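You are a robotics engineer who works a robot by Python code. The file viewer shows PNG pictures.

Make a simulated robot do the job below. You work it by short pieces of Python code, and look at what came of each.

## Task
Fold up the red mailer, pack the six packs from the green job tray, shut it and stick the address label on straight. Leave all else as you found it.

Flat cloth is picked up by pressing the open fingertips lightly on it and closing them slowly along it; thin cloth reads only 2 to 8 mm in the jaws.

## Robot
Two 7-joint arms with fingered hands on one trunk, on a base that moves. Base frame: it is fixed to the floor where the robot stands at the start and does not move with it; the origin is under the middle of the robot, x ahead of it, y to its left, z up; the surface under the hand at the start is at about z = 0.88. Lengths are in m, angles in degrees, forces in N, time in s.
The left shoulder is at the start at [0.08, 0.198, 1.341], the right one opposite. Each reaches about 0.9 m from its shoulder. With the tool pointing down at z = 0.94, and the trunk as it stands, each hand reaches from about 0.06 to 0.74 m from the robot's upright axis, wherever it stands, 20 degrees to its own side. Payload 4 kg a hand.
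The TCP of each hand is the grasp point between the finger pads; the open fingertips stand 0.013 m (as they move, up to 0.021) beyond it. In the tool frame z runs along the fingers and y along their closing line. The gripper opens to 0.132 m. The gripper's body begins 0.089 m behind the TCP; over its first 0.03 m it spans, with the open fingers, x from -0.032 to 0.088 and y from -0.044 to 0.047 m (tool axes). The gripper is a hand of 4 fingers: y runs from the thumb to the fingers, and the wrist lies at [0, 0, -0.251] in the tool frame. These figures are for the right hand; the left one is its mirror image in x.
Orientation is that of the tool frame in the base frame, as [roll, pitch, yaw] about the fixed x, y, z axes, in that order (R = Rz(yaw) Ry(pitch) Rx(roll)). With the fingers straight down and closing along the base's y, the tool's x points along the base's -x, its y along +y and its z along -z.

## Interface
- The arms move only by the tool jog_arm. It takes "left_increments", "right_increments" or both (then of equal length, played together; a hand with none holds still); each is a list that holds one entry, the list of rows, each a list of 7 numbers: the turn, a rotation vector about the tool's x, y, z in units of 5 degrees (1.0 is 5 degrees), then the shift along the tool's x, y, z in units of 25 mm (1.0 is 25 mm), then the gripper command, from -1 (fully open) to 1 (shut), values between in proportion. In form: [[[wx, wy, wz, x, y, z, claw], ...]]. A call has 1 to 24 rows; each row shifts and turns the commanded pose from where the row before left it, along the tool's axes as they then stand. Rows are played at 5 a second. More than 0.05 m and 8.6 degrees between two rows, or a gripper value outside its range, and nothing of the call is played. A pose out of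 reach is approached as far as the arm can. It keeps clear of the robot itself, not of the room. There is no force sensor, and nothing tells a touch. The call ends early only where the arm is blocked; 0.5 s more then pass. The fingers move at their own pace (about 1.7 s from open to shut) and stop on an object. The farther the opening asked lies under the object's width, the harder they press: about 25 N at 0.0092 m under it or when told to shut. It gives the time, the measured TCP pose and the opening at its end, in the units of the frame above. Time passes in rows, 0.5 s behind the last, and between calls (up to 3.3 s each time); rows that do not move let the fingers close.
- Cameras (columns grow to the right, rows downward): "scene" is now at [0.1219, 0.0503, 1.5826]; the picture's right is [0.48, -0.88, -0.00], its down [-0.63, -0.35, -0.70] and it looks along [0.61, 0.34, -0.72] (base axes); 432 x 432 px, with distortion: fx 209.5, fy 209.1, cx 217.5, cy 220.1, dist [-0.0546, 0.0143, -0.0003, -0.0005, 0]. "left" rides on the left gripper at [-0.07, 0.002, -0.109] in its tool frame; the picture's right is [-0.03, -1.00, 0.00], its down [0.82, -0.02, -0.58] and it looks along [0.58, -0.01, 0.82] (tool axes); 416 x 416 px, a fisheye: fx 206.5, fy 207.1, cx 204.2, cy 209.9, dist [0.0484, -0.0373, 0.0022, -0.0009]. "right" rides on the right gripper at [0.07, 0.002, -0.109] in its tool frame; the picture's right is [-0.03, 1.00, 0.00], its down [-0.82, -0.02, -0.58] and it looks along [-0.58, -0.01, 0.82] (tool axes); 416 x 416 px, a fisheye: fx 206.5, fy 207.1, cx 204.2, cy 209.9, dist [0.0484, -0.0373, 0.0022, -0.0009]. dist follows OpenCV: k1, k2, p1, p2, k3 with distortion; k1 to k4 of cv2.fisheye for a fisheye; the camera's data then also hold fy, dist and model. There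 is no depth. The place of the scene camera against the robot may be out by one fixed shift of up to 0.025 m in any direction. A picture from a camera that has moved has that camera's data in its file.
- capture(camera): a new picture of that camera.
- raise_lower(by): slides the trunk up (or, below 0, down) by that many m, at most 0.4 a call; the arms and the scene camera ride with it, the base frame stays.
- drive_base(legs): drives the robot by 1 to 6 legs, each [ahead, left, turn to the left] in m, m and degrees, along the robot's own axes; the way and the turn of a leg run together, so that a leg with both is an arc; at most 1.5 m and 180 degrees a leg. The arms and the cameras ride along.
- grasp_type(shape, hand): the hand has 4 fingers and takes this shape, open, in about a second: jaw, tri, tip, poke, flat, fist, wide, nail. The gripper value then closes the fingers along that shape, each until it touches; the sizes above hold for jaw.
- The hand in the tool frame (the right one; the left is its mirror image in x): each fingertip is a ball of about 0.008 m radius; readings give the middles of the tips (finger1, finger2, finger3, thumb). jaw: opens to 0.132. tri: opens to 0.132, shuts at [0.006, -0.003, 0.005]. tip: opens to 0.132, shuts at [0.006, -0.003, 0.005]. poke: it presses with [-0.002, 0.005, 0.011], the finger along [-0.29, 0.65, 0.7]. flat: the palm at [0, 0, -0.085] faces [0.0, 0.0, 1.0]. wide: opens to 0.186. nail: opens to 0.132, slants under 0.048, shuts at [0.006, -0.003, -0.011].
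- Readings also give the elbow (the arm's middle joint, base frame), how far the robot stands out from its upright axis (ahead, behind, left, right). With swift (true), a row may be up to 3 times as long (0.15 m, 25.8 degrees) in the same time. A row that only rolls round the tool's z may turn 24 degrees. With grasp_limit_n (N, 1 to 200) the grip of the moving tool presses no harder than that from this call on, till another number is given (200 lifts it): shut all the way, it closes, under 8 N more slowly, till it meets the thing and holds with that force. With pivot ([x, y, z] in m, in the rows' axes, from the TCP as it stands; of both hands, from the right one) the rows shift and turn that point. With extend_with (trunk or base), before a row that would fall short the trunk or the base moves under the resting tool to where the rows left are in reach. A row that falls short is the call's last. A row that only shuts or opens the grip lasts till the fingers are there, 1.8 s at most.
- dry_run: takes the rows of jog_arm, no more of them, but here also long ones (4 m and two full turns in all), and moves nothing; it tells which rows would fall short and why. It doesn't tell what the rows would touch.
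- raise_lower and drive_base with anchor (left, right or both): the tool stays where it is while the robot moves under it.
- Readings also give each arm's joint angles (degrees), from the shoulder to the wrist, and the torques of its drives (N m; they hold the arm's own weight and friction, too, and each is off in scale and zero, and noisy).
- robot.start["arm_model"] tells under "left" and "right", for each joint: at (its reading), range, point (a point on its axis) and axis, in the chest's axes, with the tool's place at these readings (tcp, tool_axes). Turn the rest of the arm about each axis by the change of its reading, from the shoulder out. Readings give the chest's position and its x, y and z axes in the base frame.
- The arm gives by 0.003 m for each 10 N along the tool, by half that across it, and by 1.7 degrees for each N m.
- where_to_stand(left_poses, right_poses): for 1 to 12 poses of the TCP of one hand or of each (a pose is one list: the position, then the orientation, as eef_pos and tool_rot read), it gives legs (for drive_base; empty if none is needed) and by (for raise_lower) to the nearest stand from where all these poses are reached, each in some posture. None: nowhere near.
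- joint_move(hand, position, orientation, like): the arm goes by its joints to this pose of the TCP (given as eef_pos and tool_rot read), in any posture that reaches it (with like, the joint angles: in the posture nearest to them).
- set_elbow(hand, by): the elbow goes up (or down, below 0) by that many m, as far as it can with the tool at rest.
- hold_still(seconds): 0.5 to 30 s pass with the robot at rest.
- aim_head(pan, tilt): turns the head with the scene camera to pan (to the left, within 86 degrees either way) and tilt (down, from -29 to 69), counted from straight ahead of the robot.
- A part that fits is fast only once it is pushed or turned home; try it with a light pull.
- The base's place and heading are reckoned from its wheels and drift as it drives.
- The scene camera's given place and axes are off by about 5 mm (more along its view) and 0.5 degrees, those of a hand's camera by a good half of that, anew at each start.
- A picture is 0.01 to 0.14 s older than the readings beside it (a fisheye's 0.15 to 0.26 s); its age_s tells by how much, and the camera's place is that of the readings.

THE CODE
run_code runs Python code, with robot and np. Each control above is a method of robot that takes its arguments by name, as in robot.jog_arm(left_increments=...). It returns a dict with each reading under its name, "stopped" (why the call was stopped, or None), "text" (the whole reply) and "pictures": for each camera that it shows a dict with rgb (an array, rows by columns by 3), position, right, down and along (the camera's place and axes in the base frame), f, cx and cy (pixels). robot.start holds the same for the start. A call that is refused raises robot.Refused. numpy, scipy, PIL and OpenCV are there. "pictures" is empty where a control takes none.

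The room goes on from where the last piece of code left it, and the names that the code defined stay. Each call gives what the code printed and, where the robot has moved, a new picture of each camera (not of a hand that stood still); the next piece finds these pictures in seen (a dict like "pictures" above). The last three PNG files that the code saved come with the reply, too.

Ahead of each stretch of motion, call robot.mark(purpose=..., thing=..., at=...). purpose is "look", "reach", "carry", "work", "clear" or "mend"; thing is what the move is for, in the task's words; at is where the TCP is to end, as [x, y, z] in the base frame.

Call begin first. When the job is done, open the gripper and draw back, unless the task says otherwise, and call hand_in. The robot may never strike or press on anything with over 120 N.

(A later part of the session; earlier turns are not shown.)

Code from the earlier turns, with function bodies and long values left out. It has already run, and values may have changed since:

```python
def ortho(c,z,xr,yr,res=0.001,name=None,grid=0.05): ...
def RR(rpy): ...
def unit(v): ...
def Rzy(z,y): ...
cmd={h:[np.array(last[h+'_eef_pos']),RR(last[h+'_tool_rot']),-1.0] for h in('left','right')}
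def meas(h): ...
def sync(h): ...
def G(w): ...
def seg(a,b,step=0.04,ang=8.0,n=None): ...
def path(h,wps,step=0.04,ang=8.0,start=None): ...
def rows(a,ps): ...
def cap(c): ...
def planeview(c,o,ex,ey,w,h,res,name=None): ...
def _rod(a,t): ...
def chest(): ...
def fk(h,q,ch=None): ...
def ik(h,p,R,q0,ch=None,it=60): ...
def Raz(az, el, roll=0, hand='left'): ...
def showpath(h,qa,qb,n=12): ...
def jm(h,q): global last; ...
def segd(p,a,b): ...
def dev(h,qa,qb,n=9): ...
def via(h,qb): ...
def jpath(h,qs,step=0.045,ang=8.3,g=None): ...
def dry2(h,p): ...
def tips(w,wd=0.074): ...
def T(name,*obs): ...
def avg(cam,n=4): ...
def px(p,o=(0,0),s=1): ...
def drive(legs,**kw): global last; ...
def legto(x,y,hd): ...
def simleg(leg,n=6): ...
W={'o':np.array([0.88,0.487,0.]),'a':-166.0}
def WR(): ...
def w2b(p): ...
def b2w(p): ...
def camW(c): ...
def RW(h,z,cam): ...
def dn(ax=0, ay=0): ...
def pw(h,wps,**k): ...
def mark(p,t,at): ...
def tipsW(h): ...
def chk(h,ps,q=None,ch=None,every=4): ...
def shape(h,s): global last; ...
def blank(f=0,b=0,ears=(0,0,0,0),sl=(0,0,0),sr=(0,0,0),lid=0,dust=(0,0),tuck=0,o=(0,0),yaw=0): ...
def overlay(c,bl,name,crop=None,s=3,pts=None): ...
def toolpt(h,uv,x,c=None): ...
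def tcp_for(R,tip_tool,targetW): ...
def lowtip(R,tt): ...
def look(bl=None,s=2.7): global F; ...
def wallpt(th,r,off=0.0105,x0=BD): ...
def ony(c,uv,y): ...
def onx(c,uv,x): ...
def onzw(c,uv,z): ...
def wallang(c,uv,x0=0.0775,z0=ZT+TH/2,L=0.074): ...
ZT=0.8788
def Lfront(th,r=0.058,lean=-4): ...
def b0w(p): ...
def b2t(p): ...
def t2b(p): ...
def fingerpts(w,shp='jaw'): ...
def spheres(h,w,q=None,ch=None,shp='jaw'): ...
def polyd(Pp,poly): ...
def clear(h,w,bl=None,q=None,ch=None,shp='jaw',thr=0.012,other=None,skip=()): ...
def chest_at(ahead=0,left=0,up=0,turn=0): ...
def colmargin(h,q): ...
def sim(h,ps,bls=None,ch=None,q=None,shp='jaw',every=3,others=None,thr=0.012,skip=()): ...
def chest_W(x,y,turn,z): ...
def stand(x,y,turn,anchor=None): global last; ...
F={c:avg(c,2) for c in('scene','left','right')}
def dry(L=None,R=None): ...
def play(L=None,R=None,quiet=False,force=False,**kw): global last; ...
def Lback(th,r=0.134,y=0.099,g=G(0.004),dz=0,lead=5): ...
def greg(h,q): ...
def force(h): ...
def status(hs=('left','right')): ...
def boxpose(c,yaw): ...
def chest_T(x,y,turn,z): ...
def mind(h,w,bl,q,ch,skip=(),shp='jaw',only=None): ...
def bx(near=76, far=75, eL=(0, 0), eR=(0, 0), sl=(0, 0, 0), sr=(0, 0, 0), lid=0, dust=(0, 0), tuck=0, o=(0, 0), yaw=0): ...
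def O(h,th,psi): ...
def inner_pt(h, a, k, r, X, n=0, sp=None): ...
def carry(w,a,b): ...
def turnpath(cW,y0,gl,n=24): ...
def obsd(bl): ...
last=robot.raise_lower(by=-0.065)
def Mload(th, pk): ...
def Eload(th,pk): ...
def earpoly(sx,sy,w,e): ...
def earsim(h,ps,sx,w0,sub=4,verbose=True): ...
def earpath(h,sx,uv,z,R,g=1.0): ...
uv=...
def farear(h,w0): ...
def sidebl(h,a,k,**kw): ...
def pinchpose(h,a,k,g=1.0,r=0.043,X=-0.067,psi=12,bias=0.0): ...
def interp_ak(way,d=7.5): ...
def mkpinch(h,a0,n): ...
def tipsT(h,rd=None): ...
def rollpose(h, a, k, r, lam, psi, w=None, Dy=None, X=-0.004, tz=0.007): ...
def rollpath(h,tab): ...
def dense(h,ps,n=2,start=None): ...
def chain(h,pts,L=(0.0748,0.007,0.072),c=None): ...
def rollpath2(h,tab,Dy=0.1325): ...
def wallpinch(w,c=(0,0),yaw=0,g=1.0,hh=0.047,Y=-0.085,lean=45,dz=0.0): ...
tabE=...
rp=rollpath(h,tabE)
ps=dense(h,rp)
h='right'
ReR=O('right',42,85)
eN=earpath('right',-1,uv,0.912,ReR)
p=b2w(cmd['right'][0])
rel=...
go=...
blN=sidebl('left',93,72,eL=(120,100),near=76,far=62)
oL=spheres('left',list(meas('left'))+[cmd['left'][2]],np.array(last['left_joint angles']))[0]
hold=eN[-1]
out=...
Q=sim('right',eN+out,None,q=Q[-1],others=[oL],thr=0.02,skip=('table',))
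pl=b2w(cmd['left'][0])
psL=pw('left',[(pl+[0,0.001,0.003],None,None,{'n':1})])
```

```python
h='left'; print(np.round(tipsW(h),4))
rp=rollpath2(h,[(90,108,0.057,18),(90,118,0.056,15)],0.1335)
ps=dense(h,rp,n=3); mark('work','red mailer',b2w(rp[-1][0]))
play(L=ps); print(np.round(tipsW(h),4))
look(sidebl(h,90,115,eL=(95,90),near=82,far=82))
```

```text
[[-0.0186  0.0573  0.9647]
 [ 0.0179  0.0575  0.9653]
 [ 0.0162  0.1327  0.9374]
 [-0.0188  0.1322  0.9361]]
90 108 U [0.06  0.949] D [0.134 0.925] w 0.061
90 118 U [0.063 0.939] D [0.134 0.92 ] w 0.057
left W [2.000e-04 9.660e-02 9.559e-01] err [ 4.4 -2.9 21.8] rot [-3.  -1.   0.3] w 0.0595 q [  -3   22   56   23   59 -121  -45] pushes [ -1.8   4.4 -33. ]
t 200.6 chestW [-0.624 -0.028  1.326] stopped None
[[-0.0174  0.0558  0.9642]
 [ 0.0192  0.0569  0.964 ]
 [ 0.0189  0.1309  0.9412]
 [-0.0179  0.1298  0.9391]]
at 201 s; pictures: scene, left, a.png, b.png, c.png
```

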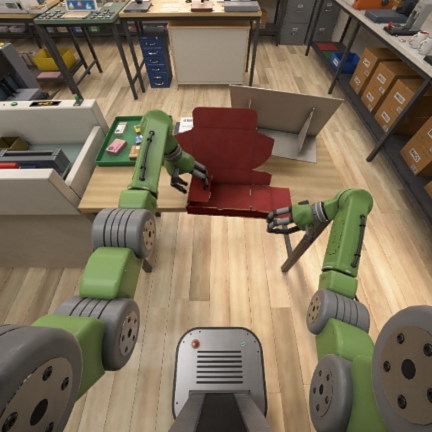

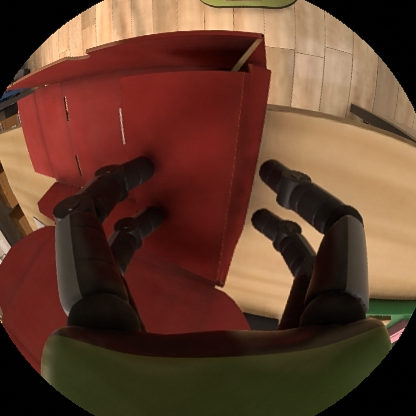

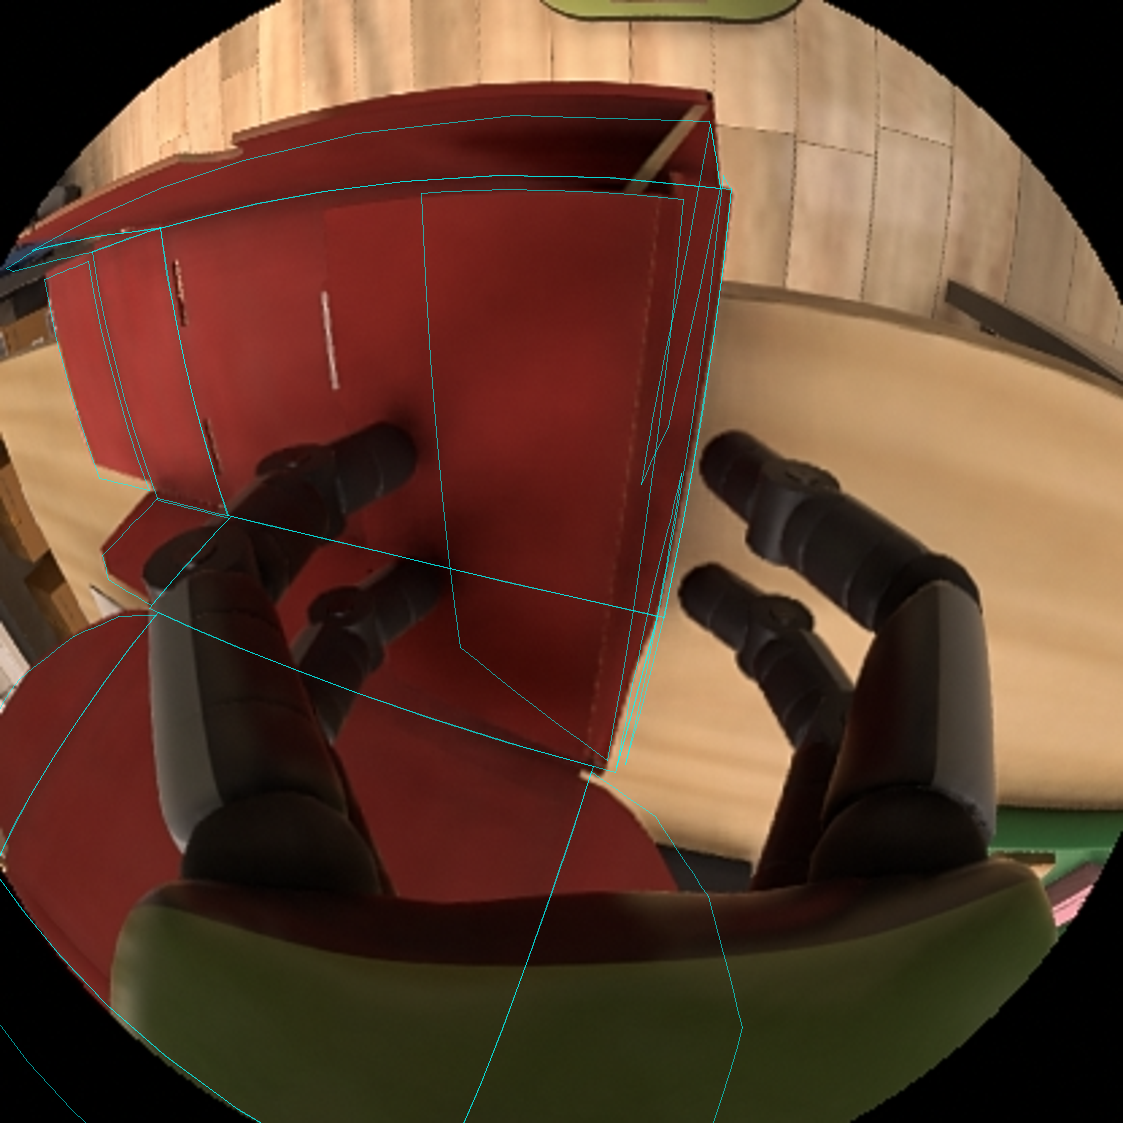

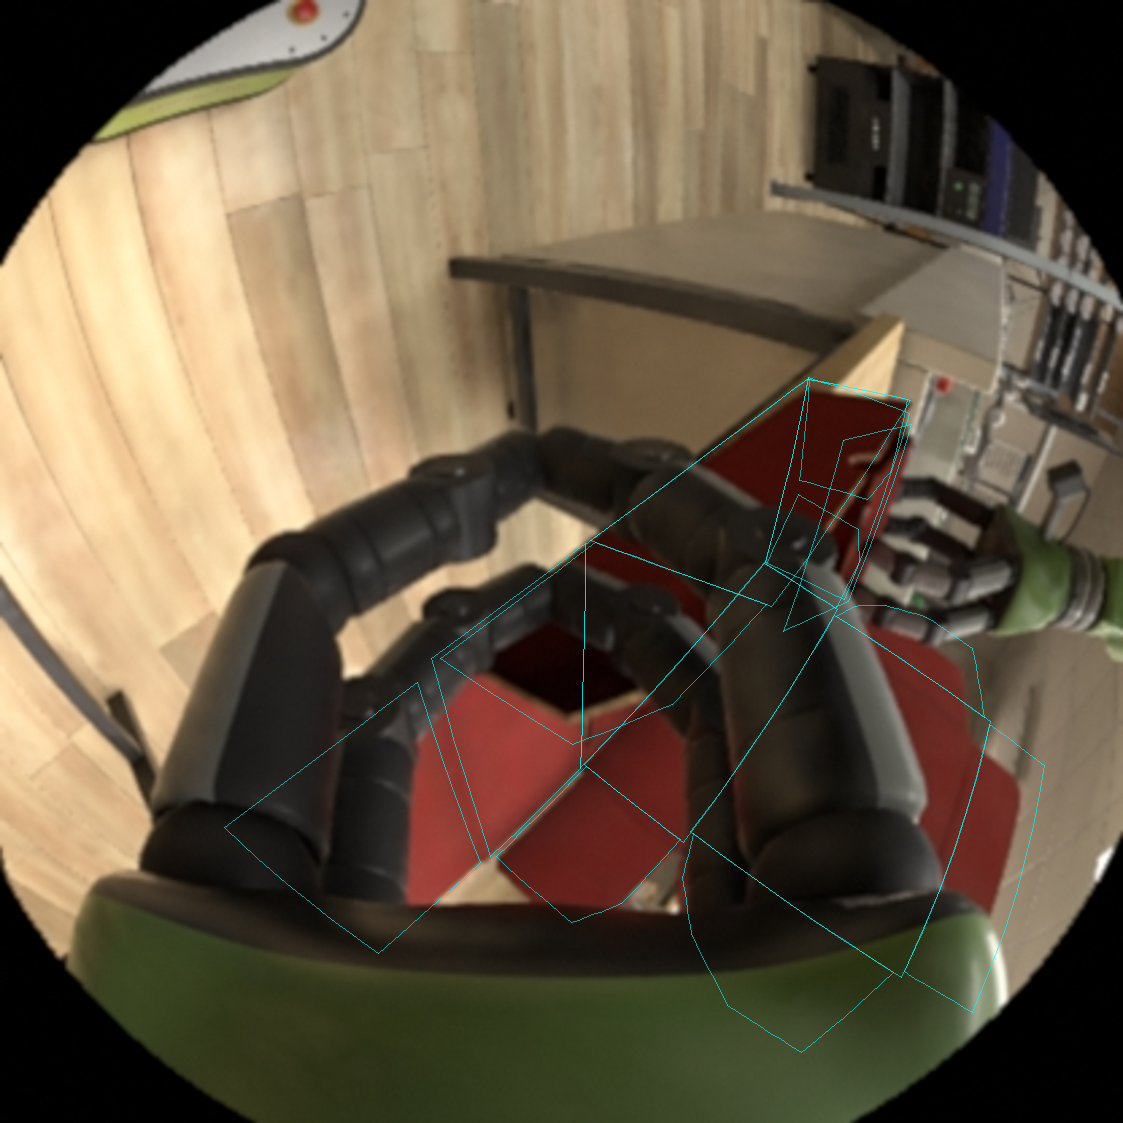

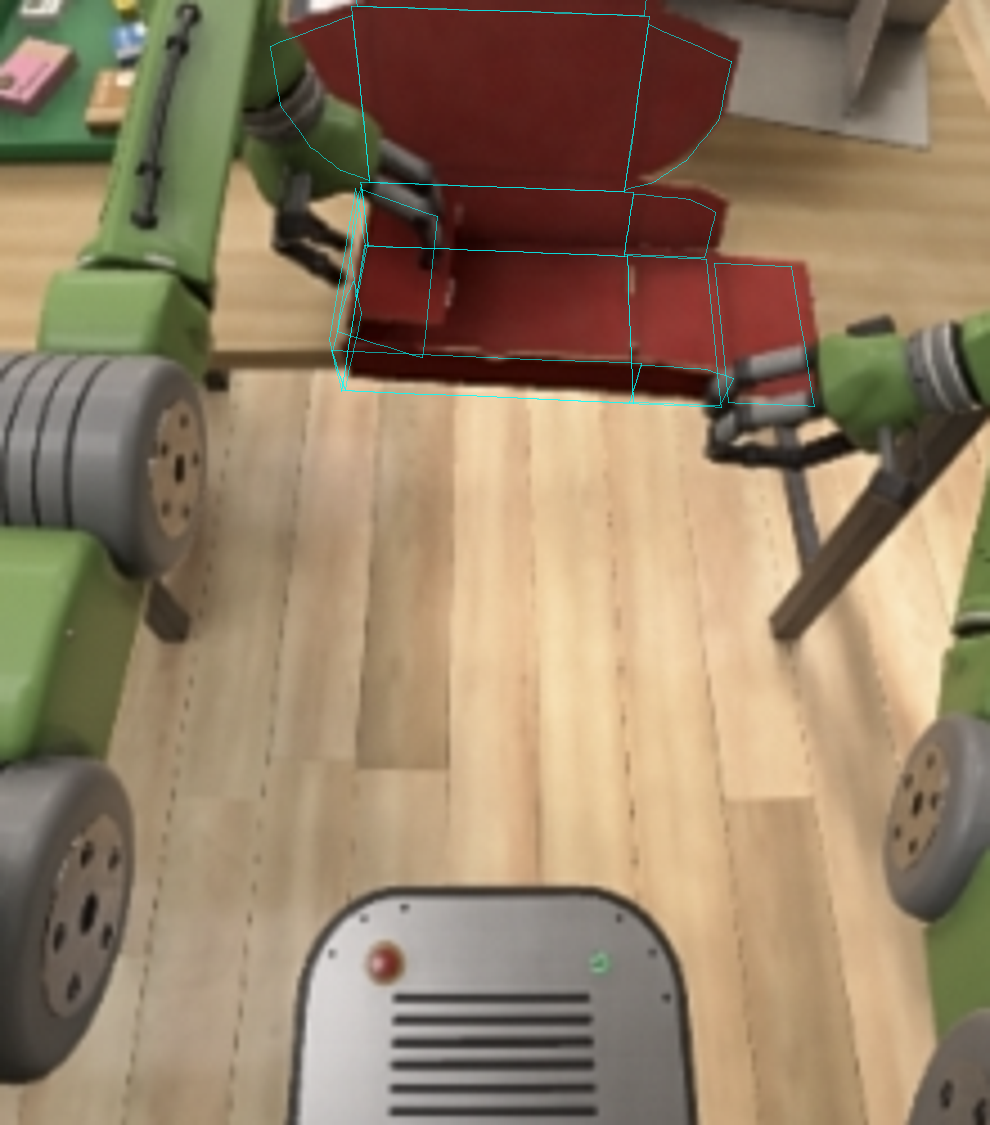

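```python
hold=eN[-1]; out=pw('right',[([-0.043,-0.068,0.94],None,None,{'n':1}),([-0.025,-0.055,0.975],None,None,{'n':2}),([-0.005,-0.01,0.962],None,None,{'n':2})],start=hold)
oL=spheres('left',list(meas('left'))+[cmd['left'][2]],np.array(last['left_joint angles']))[0]
sim('right',out+pw('right',[([-0.005,0.03,0.955],None,None,{'n':1})],start=out[-1]),None,others=[oL],thr=0.04,every=1,skip=('table',))
mark('work','red mailer',b2w(eN[-1][0]))
play(R=eN[1:]+[hold]+out); status(['left'])
look(sidebl(h,96,86,eL=(115,105),eR=(90,0),near=77,far=79))
```

```text
r 0 [-0.043 -0.068  0.94 ] [   7    6   43   53   88 -119  -43]   
r 1 [-0.034 -0.062  0.958] [   6    8   44   52   89 -119  -41]   
r 2 [-0.025 -0.055  0.975] [   5   10   45   51   89 -120  -39]   
r 3 [-0.015 -0.032  0.968] [   2   13   42   49   86 -116  -41]   
r 4 [-0.005 -0.01   0.962] [   0   16   39   47   83 -111  -43]   
r 5 [-0.005  0.03   0.955] [  -5   18   37   47   80 -106  -43]   tip-OTHER 4
right W [-0.001  -0.0103  0.9626] err [ 4.  -0.3  0.6] rot [0.3 0.  0.1] w 0.0 q [   0   17   39   46   84 -111  -43] pushes [ 0.4 -0.  -0. ]
t 204.8 chestW [-0.626 -0.03   1.326] stopped None
left W [-6.000e-04  9.470e-02  9.582e-01] err [ 3.6 -4.8 24.1] rot [-3.2 -0.7  0.3] w 0.0562 q [  -3   22   56   22   60 -121  -45] pushes [  1.3  11.8 -36.1]
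t 204.8 chestW [-0.626 -0.03   1.326] stopped None
at 205 s; pictures: scene, right, left, a.png, b.png, c.png
```

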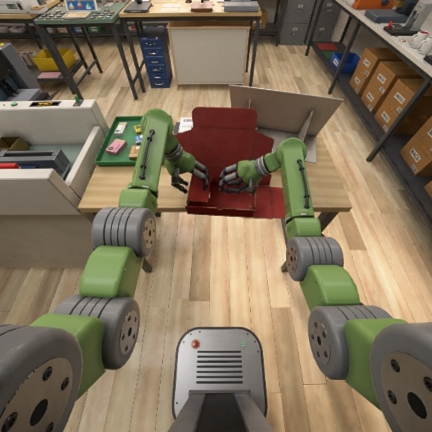

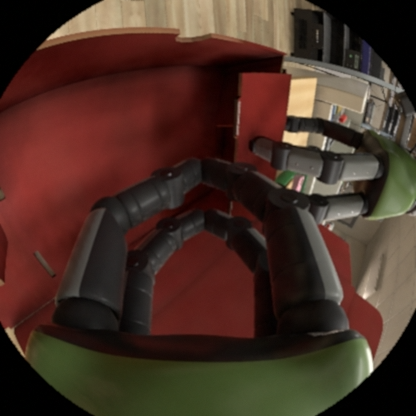

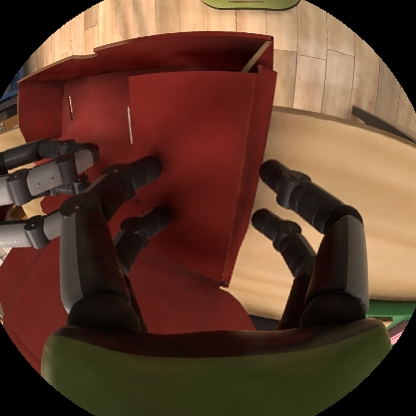

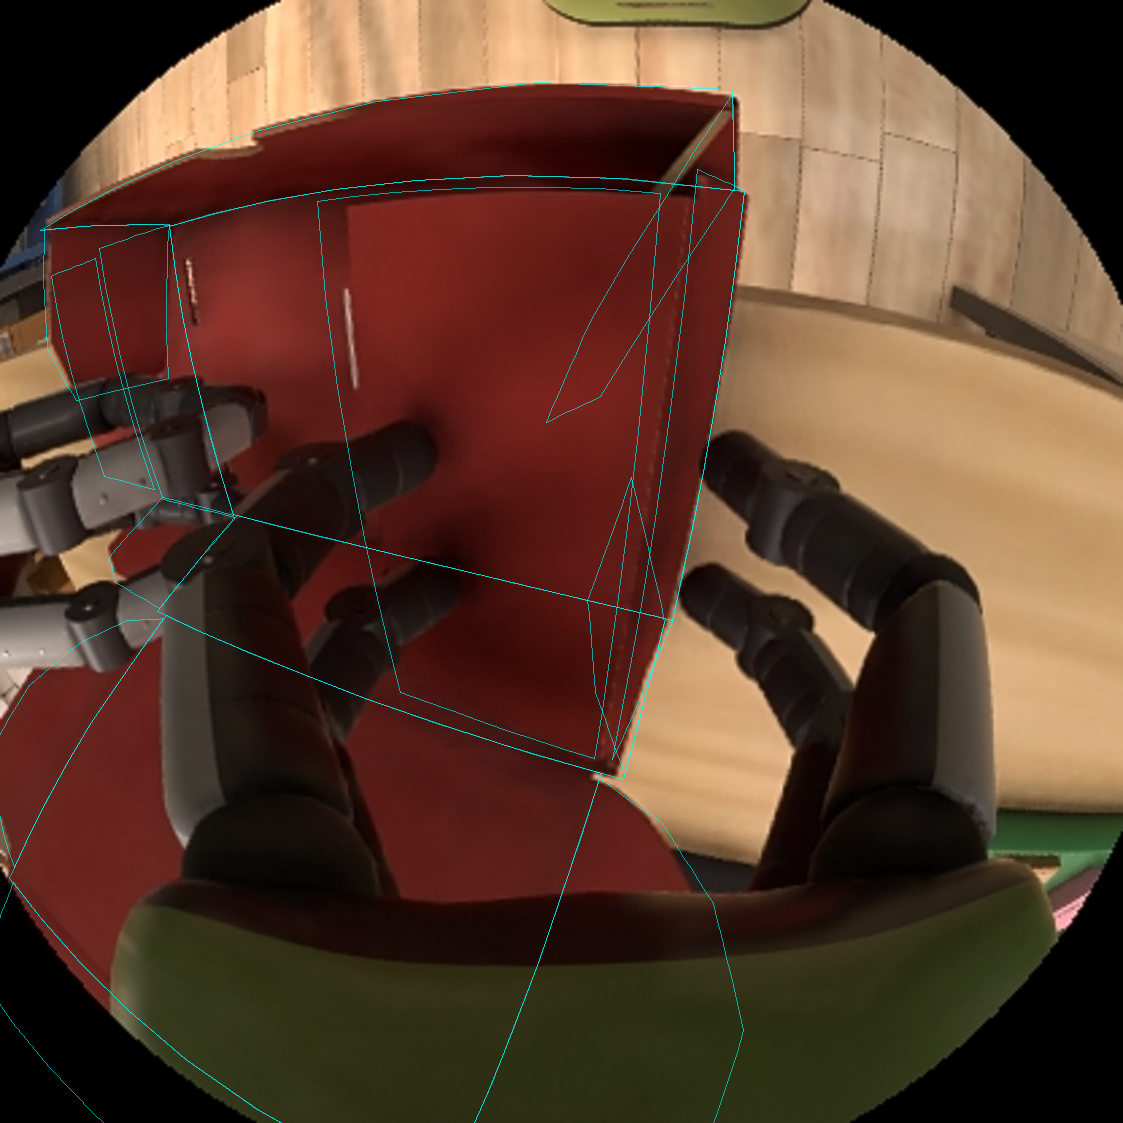

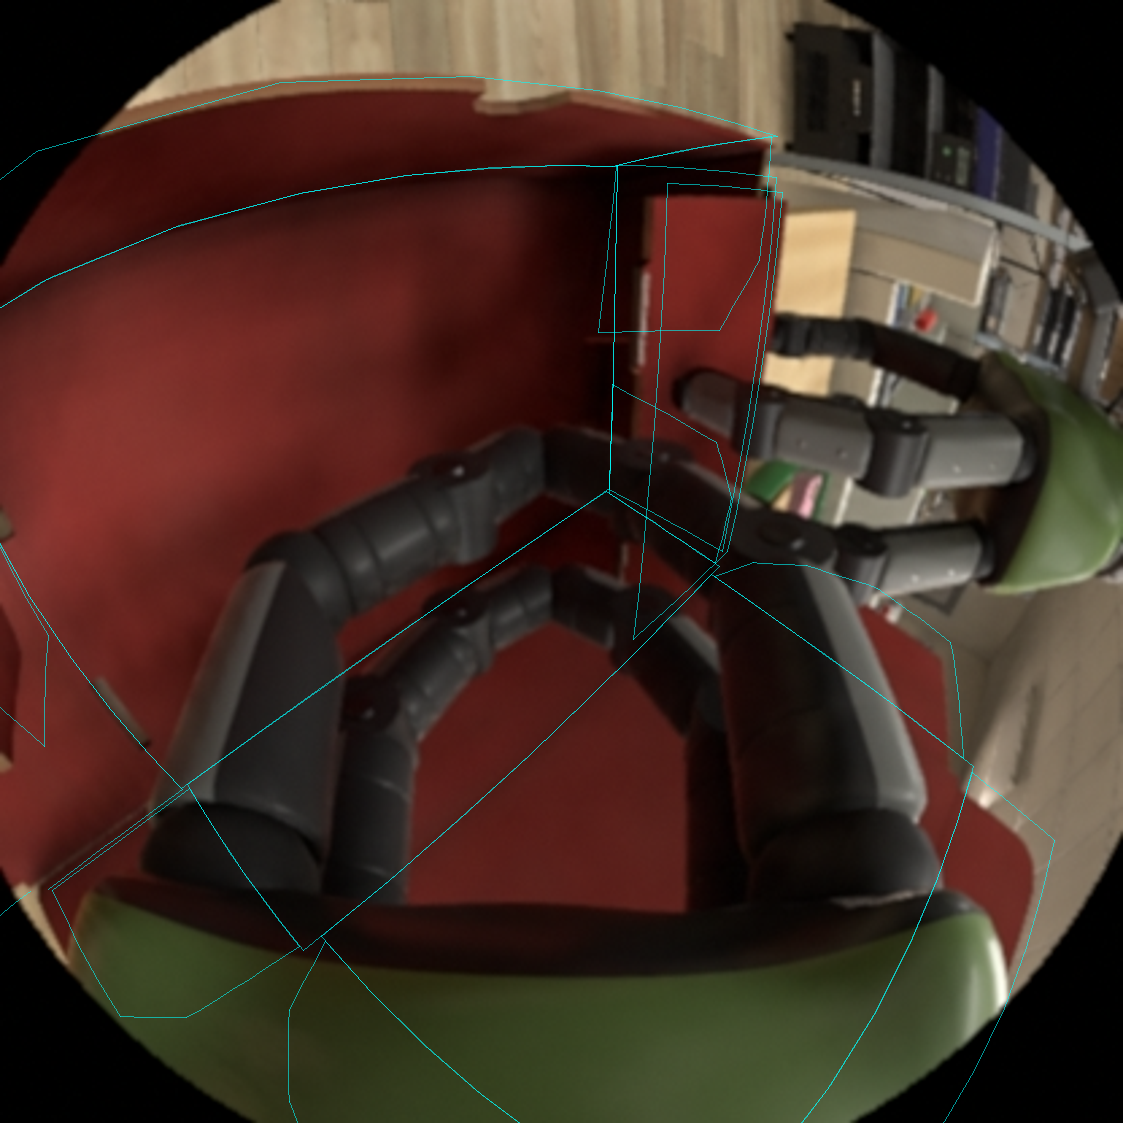

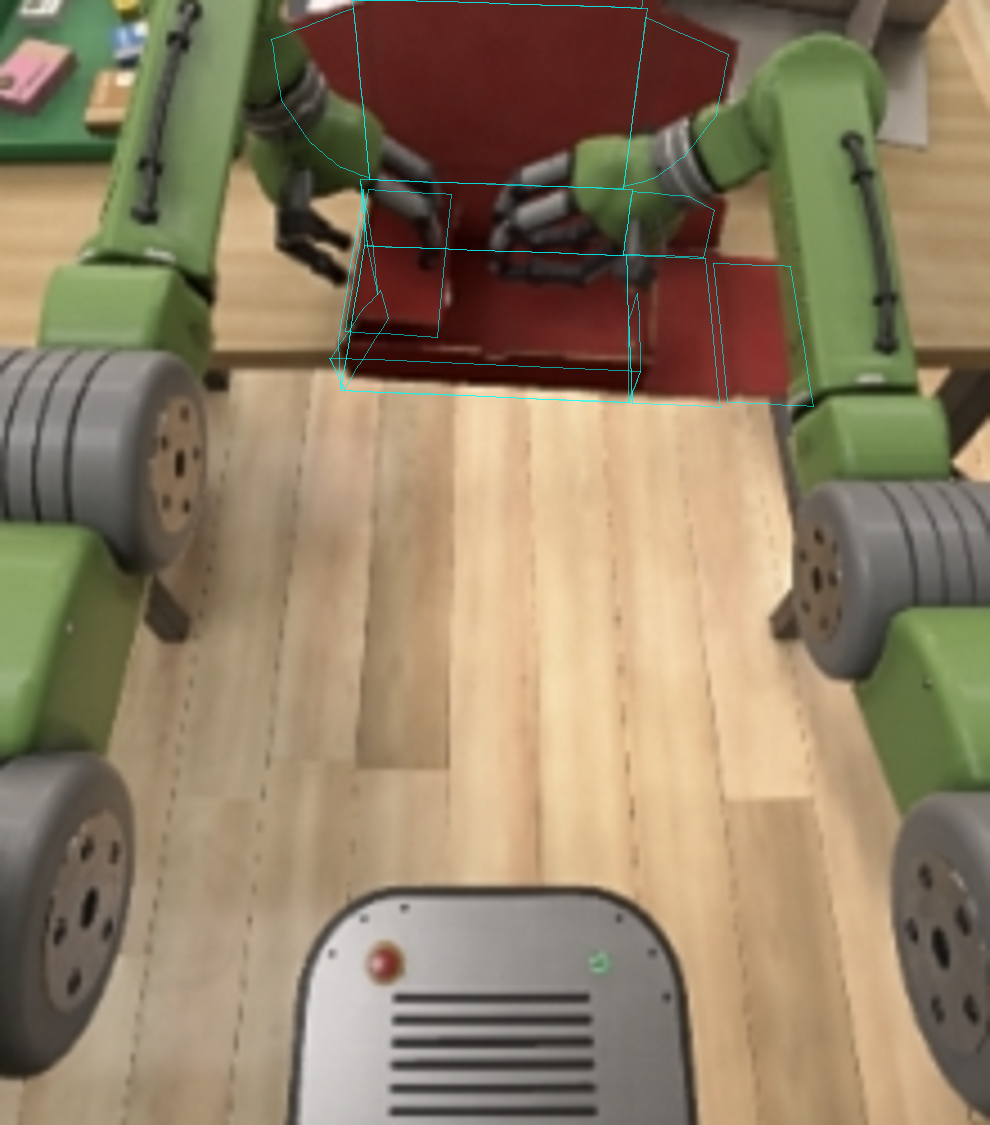

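```python
pe,U,D=rollpose('left',90,88,0.048,21,88,None,0.136,tz=0.0045); print(U,D,(1-pe[2])/2*0.132)
psL=dense('left',[pe],n=3)
psR=[list(cmd['right'])]*2+pw('right',[([-0.006,0.012,0.961],None,None,{'n':1}),([-0.006,0.029,0.961],None,None,{'n':3})])
mark('mend','red mailer',[-0.006,0.029,0.961])
play(L=psL,R=psR); print(np.round(tipsW('left'),4))
look(sidebl('left',90,88,eL=(90,90),eR=(86,0),near=77,far=76))
```

```text
[-0.004       0.0704912   0.96960489] [-0.004       0.136       0.94445842] 0.05416942634132303
left W [-0.0052  0.1039  0.9624] err [-1.  -1.   1.2] rot [-0.1  0.3 -0. ] w 0.0535 q [  -1   21   59   22   64 -123  -45] pushes [ 1.   0.2 -2.2]
right W [-0.0018  0.027   0.9602] err [ 4.2 -2.  -0.8] rot [0.1 0.  0. ] w 0.0 q [  -4   16   39   47   81 -107  -42] pushes [ 0.9  1.3 -0.7]
t 207.2 chestW [-0.62  -0.027  1.324] stopped None
[[-0.023   0.0701  0.9694]
 [ 0.013   0.0696  0.9705]
 [ 0.013   0.1353  0.9454]
 [-0.023   0.1345  0.9433]]
at 207 s; pictures: scene, right, left, a.png, b.png, c.png
```

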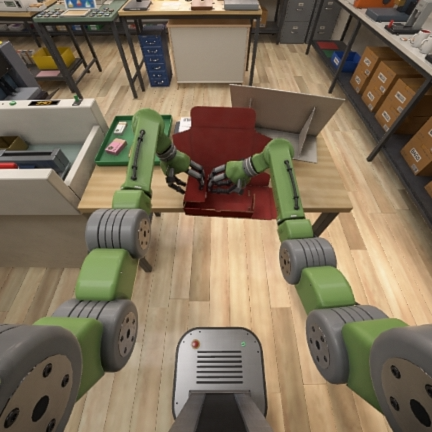

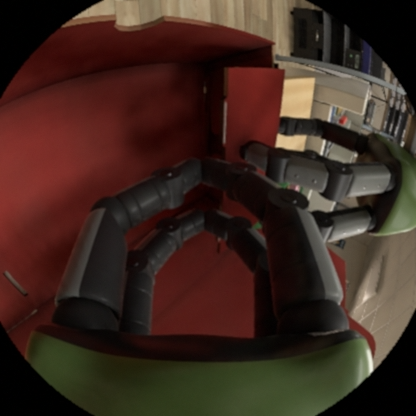

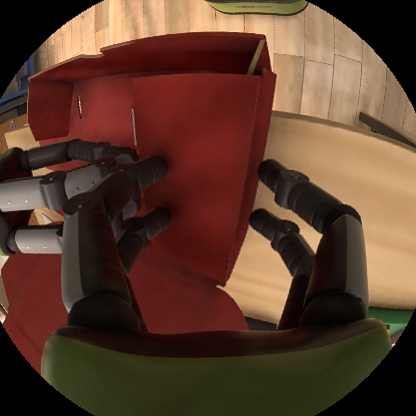

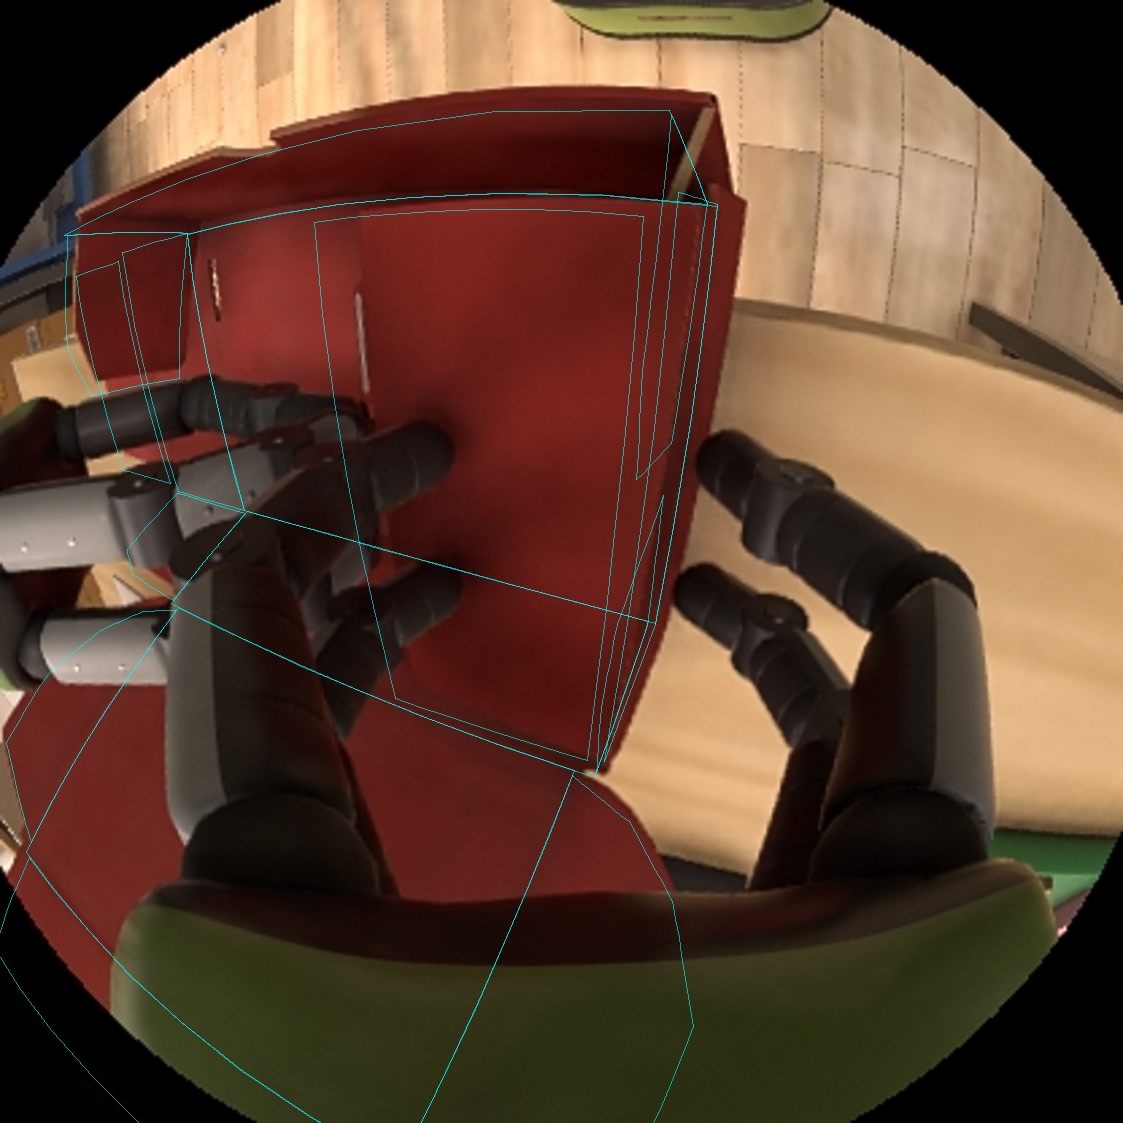

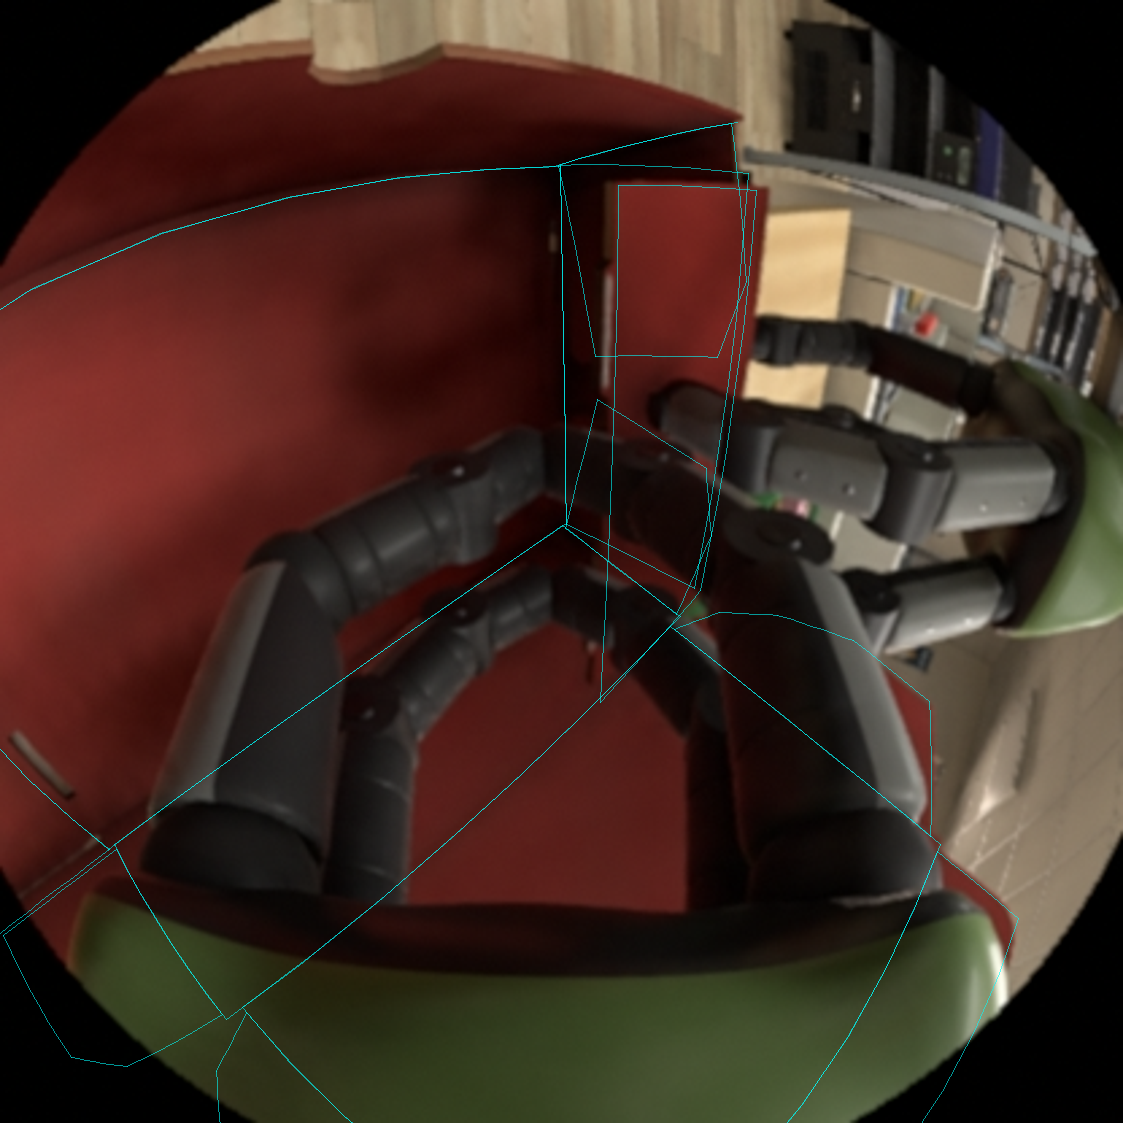

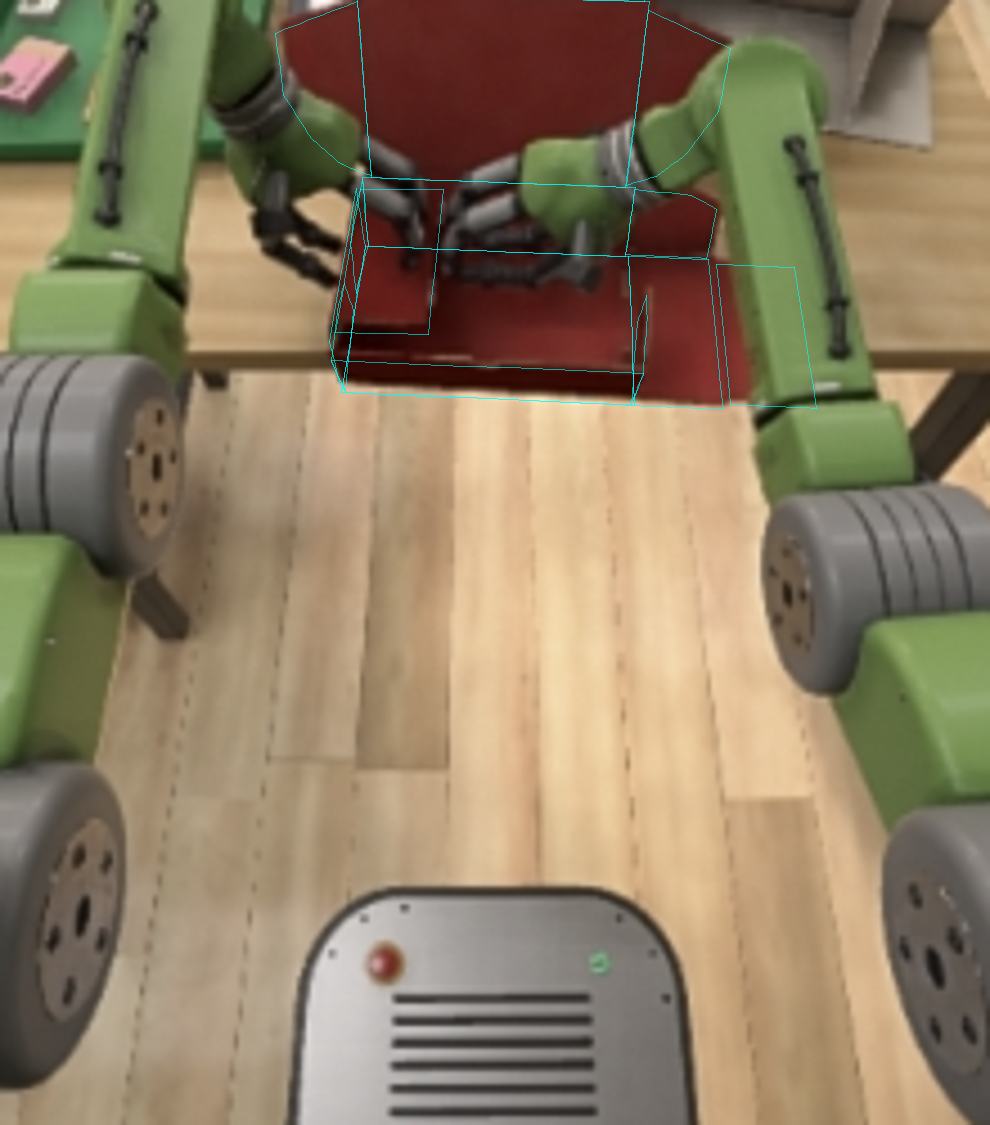

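```python
print(onzw(F['left'],px((746,202),s=2.7),ZT),onzw(F['left'],px((672,626),s=2.7),ZT))
pr=cmd['right'][0].copy()
W['o']=w2b([-0.001,0.009,0])
rp=rollpath2('left',[(87,90,0.052,21),(87,104,0.054,18)],0.1375)
psL=dense('left',rp,n=3)
psR=[list(cmd['right'])]*3+pw('right',[([-0.006,-0.005,0.963],None,None,{'n':2})])
mark('work','red mailer',b2w(rp[-1][0]))
play(L=psL,R=psR); print(np.round(tipsW('left'),4))
look(sidebl('left',88,103,eL=(90,90),eR=(86,0),near=76,far=76))
```

```text
[-0.0841045   0.13117155  0.8788    ] [0.08200292 0.13020126 0.8788    ]
87 90 U [0.071 0.971] D [0.138 0.945] w 0.056
87 104 U [0.067 0.957] D [0.138 0.934] w 0.058
left W [-0.0042  0.1022  0.9564] err [-0.1 -1.3  6.7] rot [-0.9 -0.3 -0.2] w 0.06 q [  -1   20   58   22   62 -123  -46] pushes [  0.1   2.5 -13.2]
right W [-0.0013 -0.0051  0.9624] err [ 4.7 -0.1 -0.6] rot [0.2 0.  0. ] w 0.0 q [  -1   16   40   47   83 -110  -42] pushes [0.2 1.  0. ]
t 208.9 chestW [-0.62  -0.035  1.325] stopped None
[[-0.0226  0.0603  0.9644]
 [ 0.0132  0.0639  0.9642]
 [ 0.0148  0.1361  0.9396]
 [-0.0215  0.1354  0.9389]]
at 209 s; pictures: scene, right, left, a.png, b.png, c.png
```

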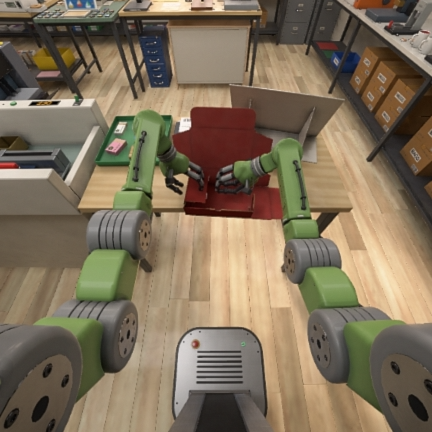

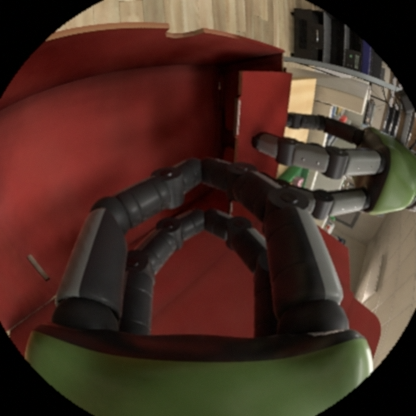

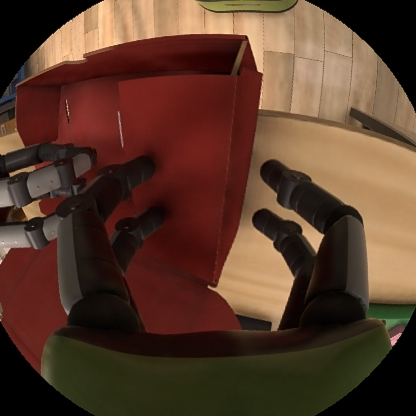

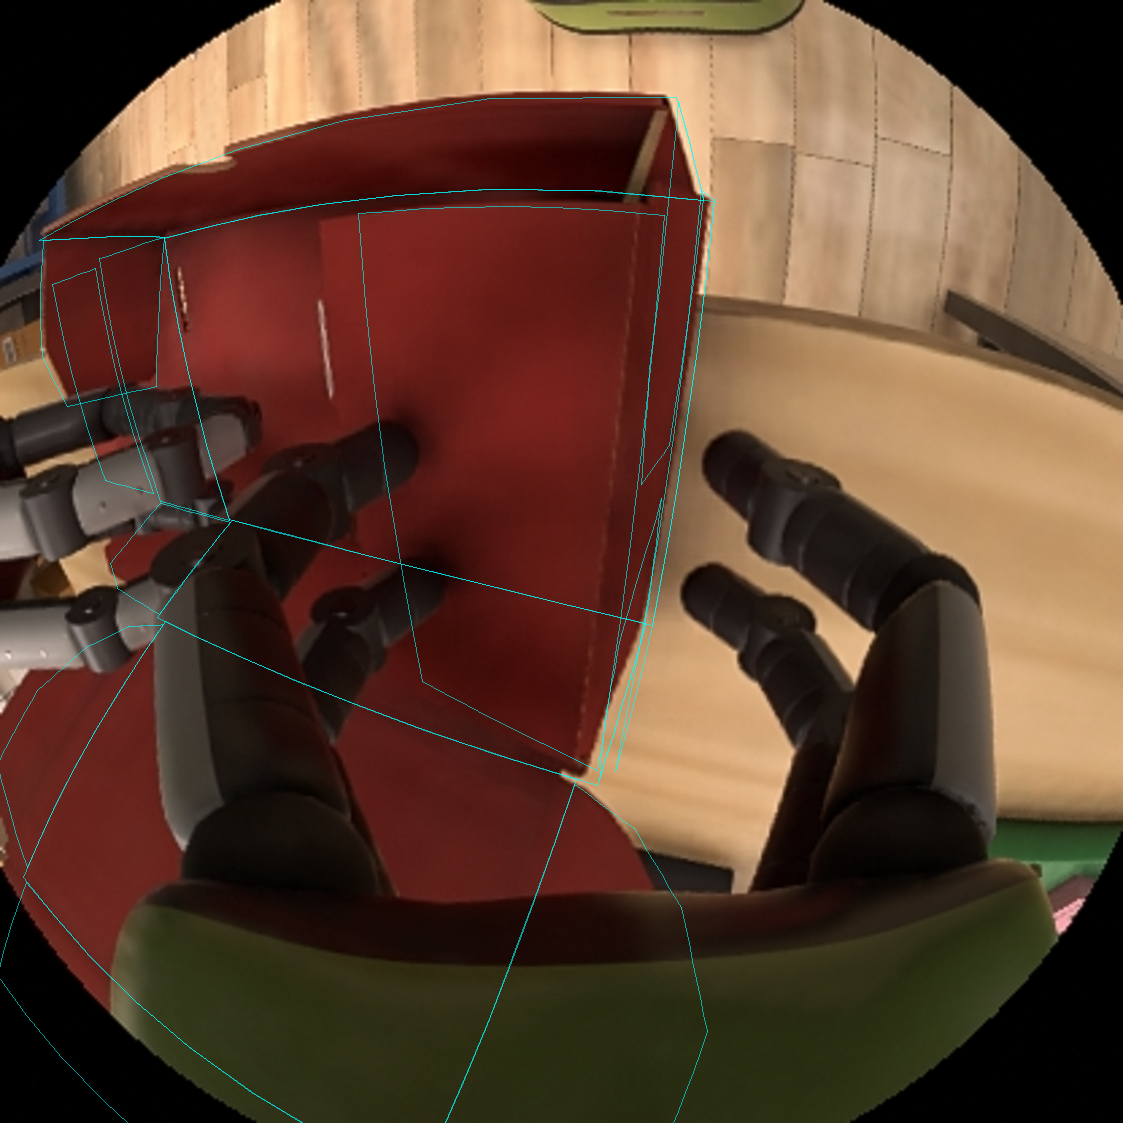

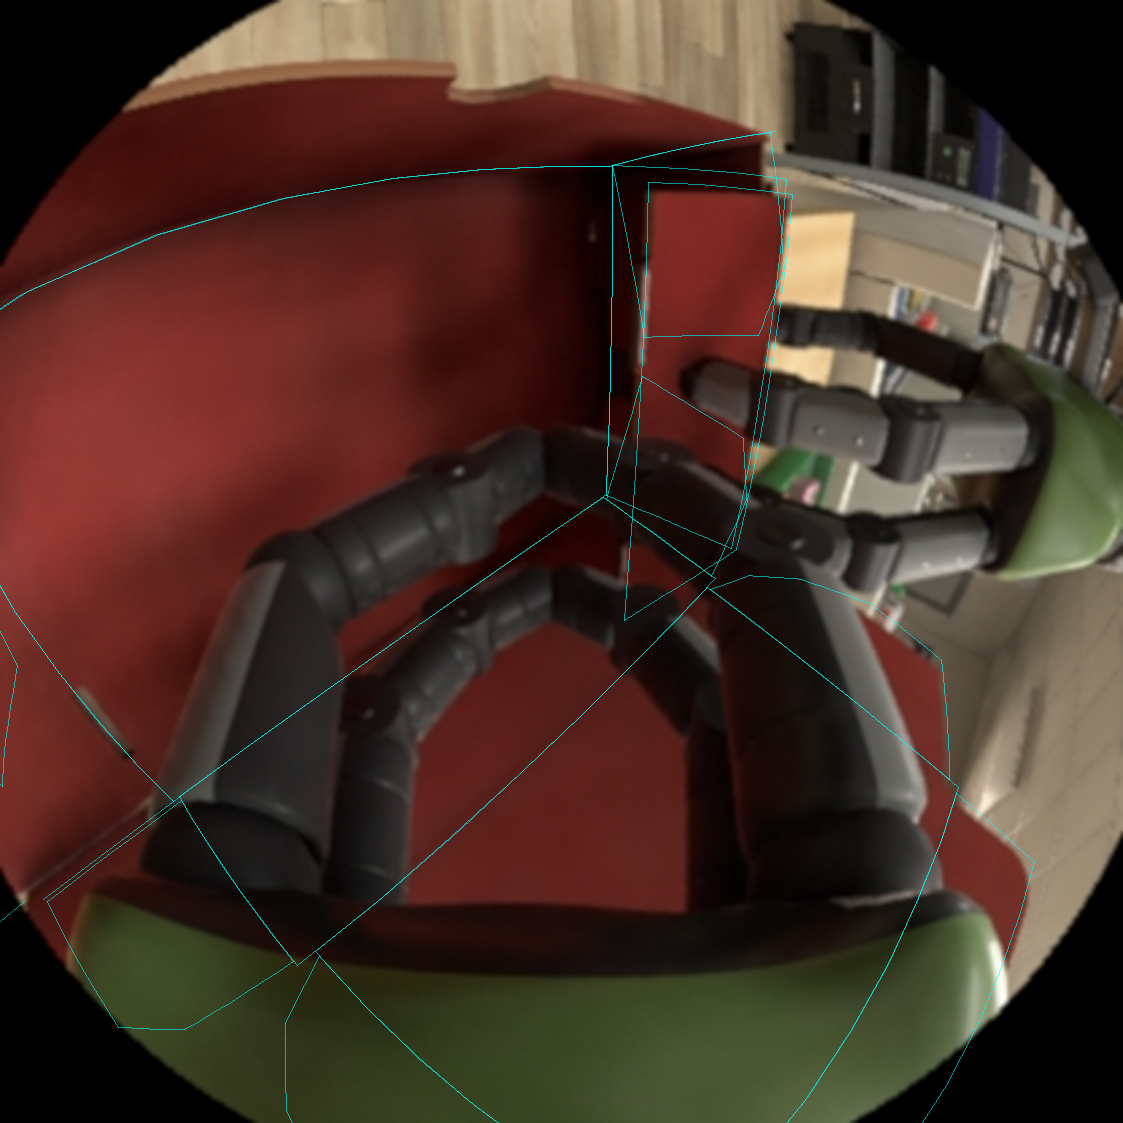

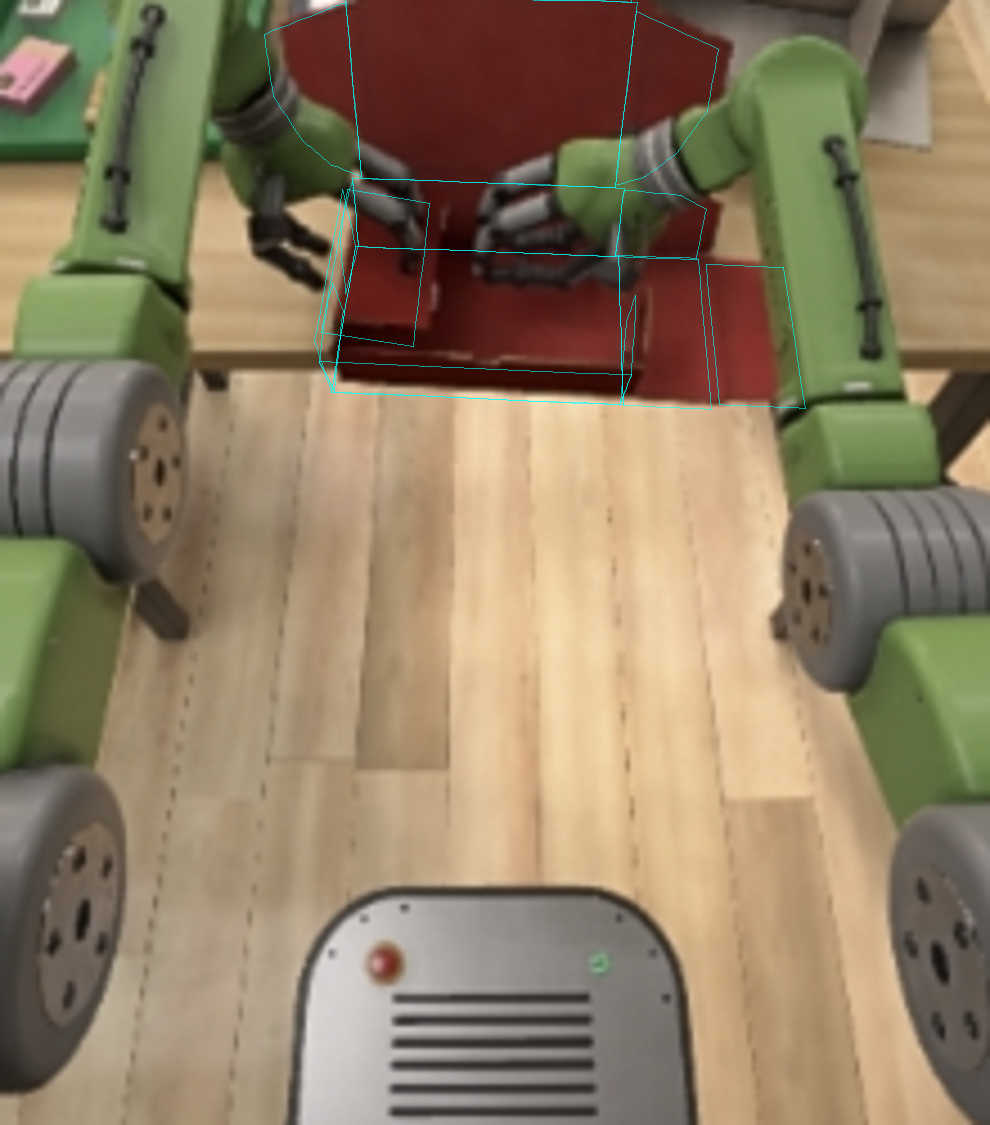

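```python
import inspect
look(bx(76,76,eL=(100,90),eR=(86,0),sl=(93,45,45)))
status()
```

```text
left W [-0.0042  0.1022  0.9564] err [-0.1 -1.3  6.7] rot [-0.9 -0.3 -0.2] w 0.06 q [  -1   20   58   22   62 -123  -46] pushes [  0.1   2.5 -13.2]
right W [-0.0013 -0.0051  0.9624] err [ 4.7 -0.1 -0.6] rot [0.2 0.  0. ] w 0.0 q [  -1   16   40   47   83 -110  -42] pushes [0.2 1.  0. ]
t 208.9 chestW [-0.62  -0.035  1.325] stopped None
at 209 s; pictures: a.png, b.png, c.png
```

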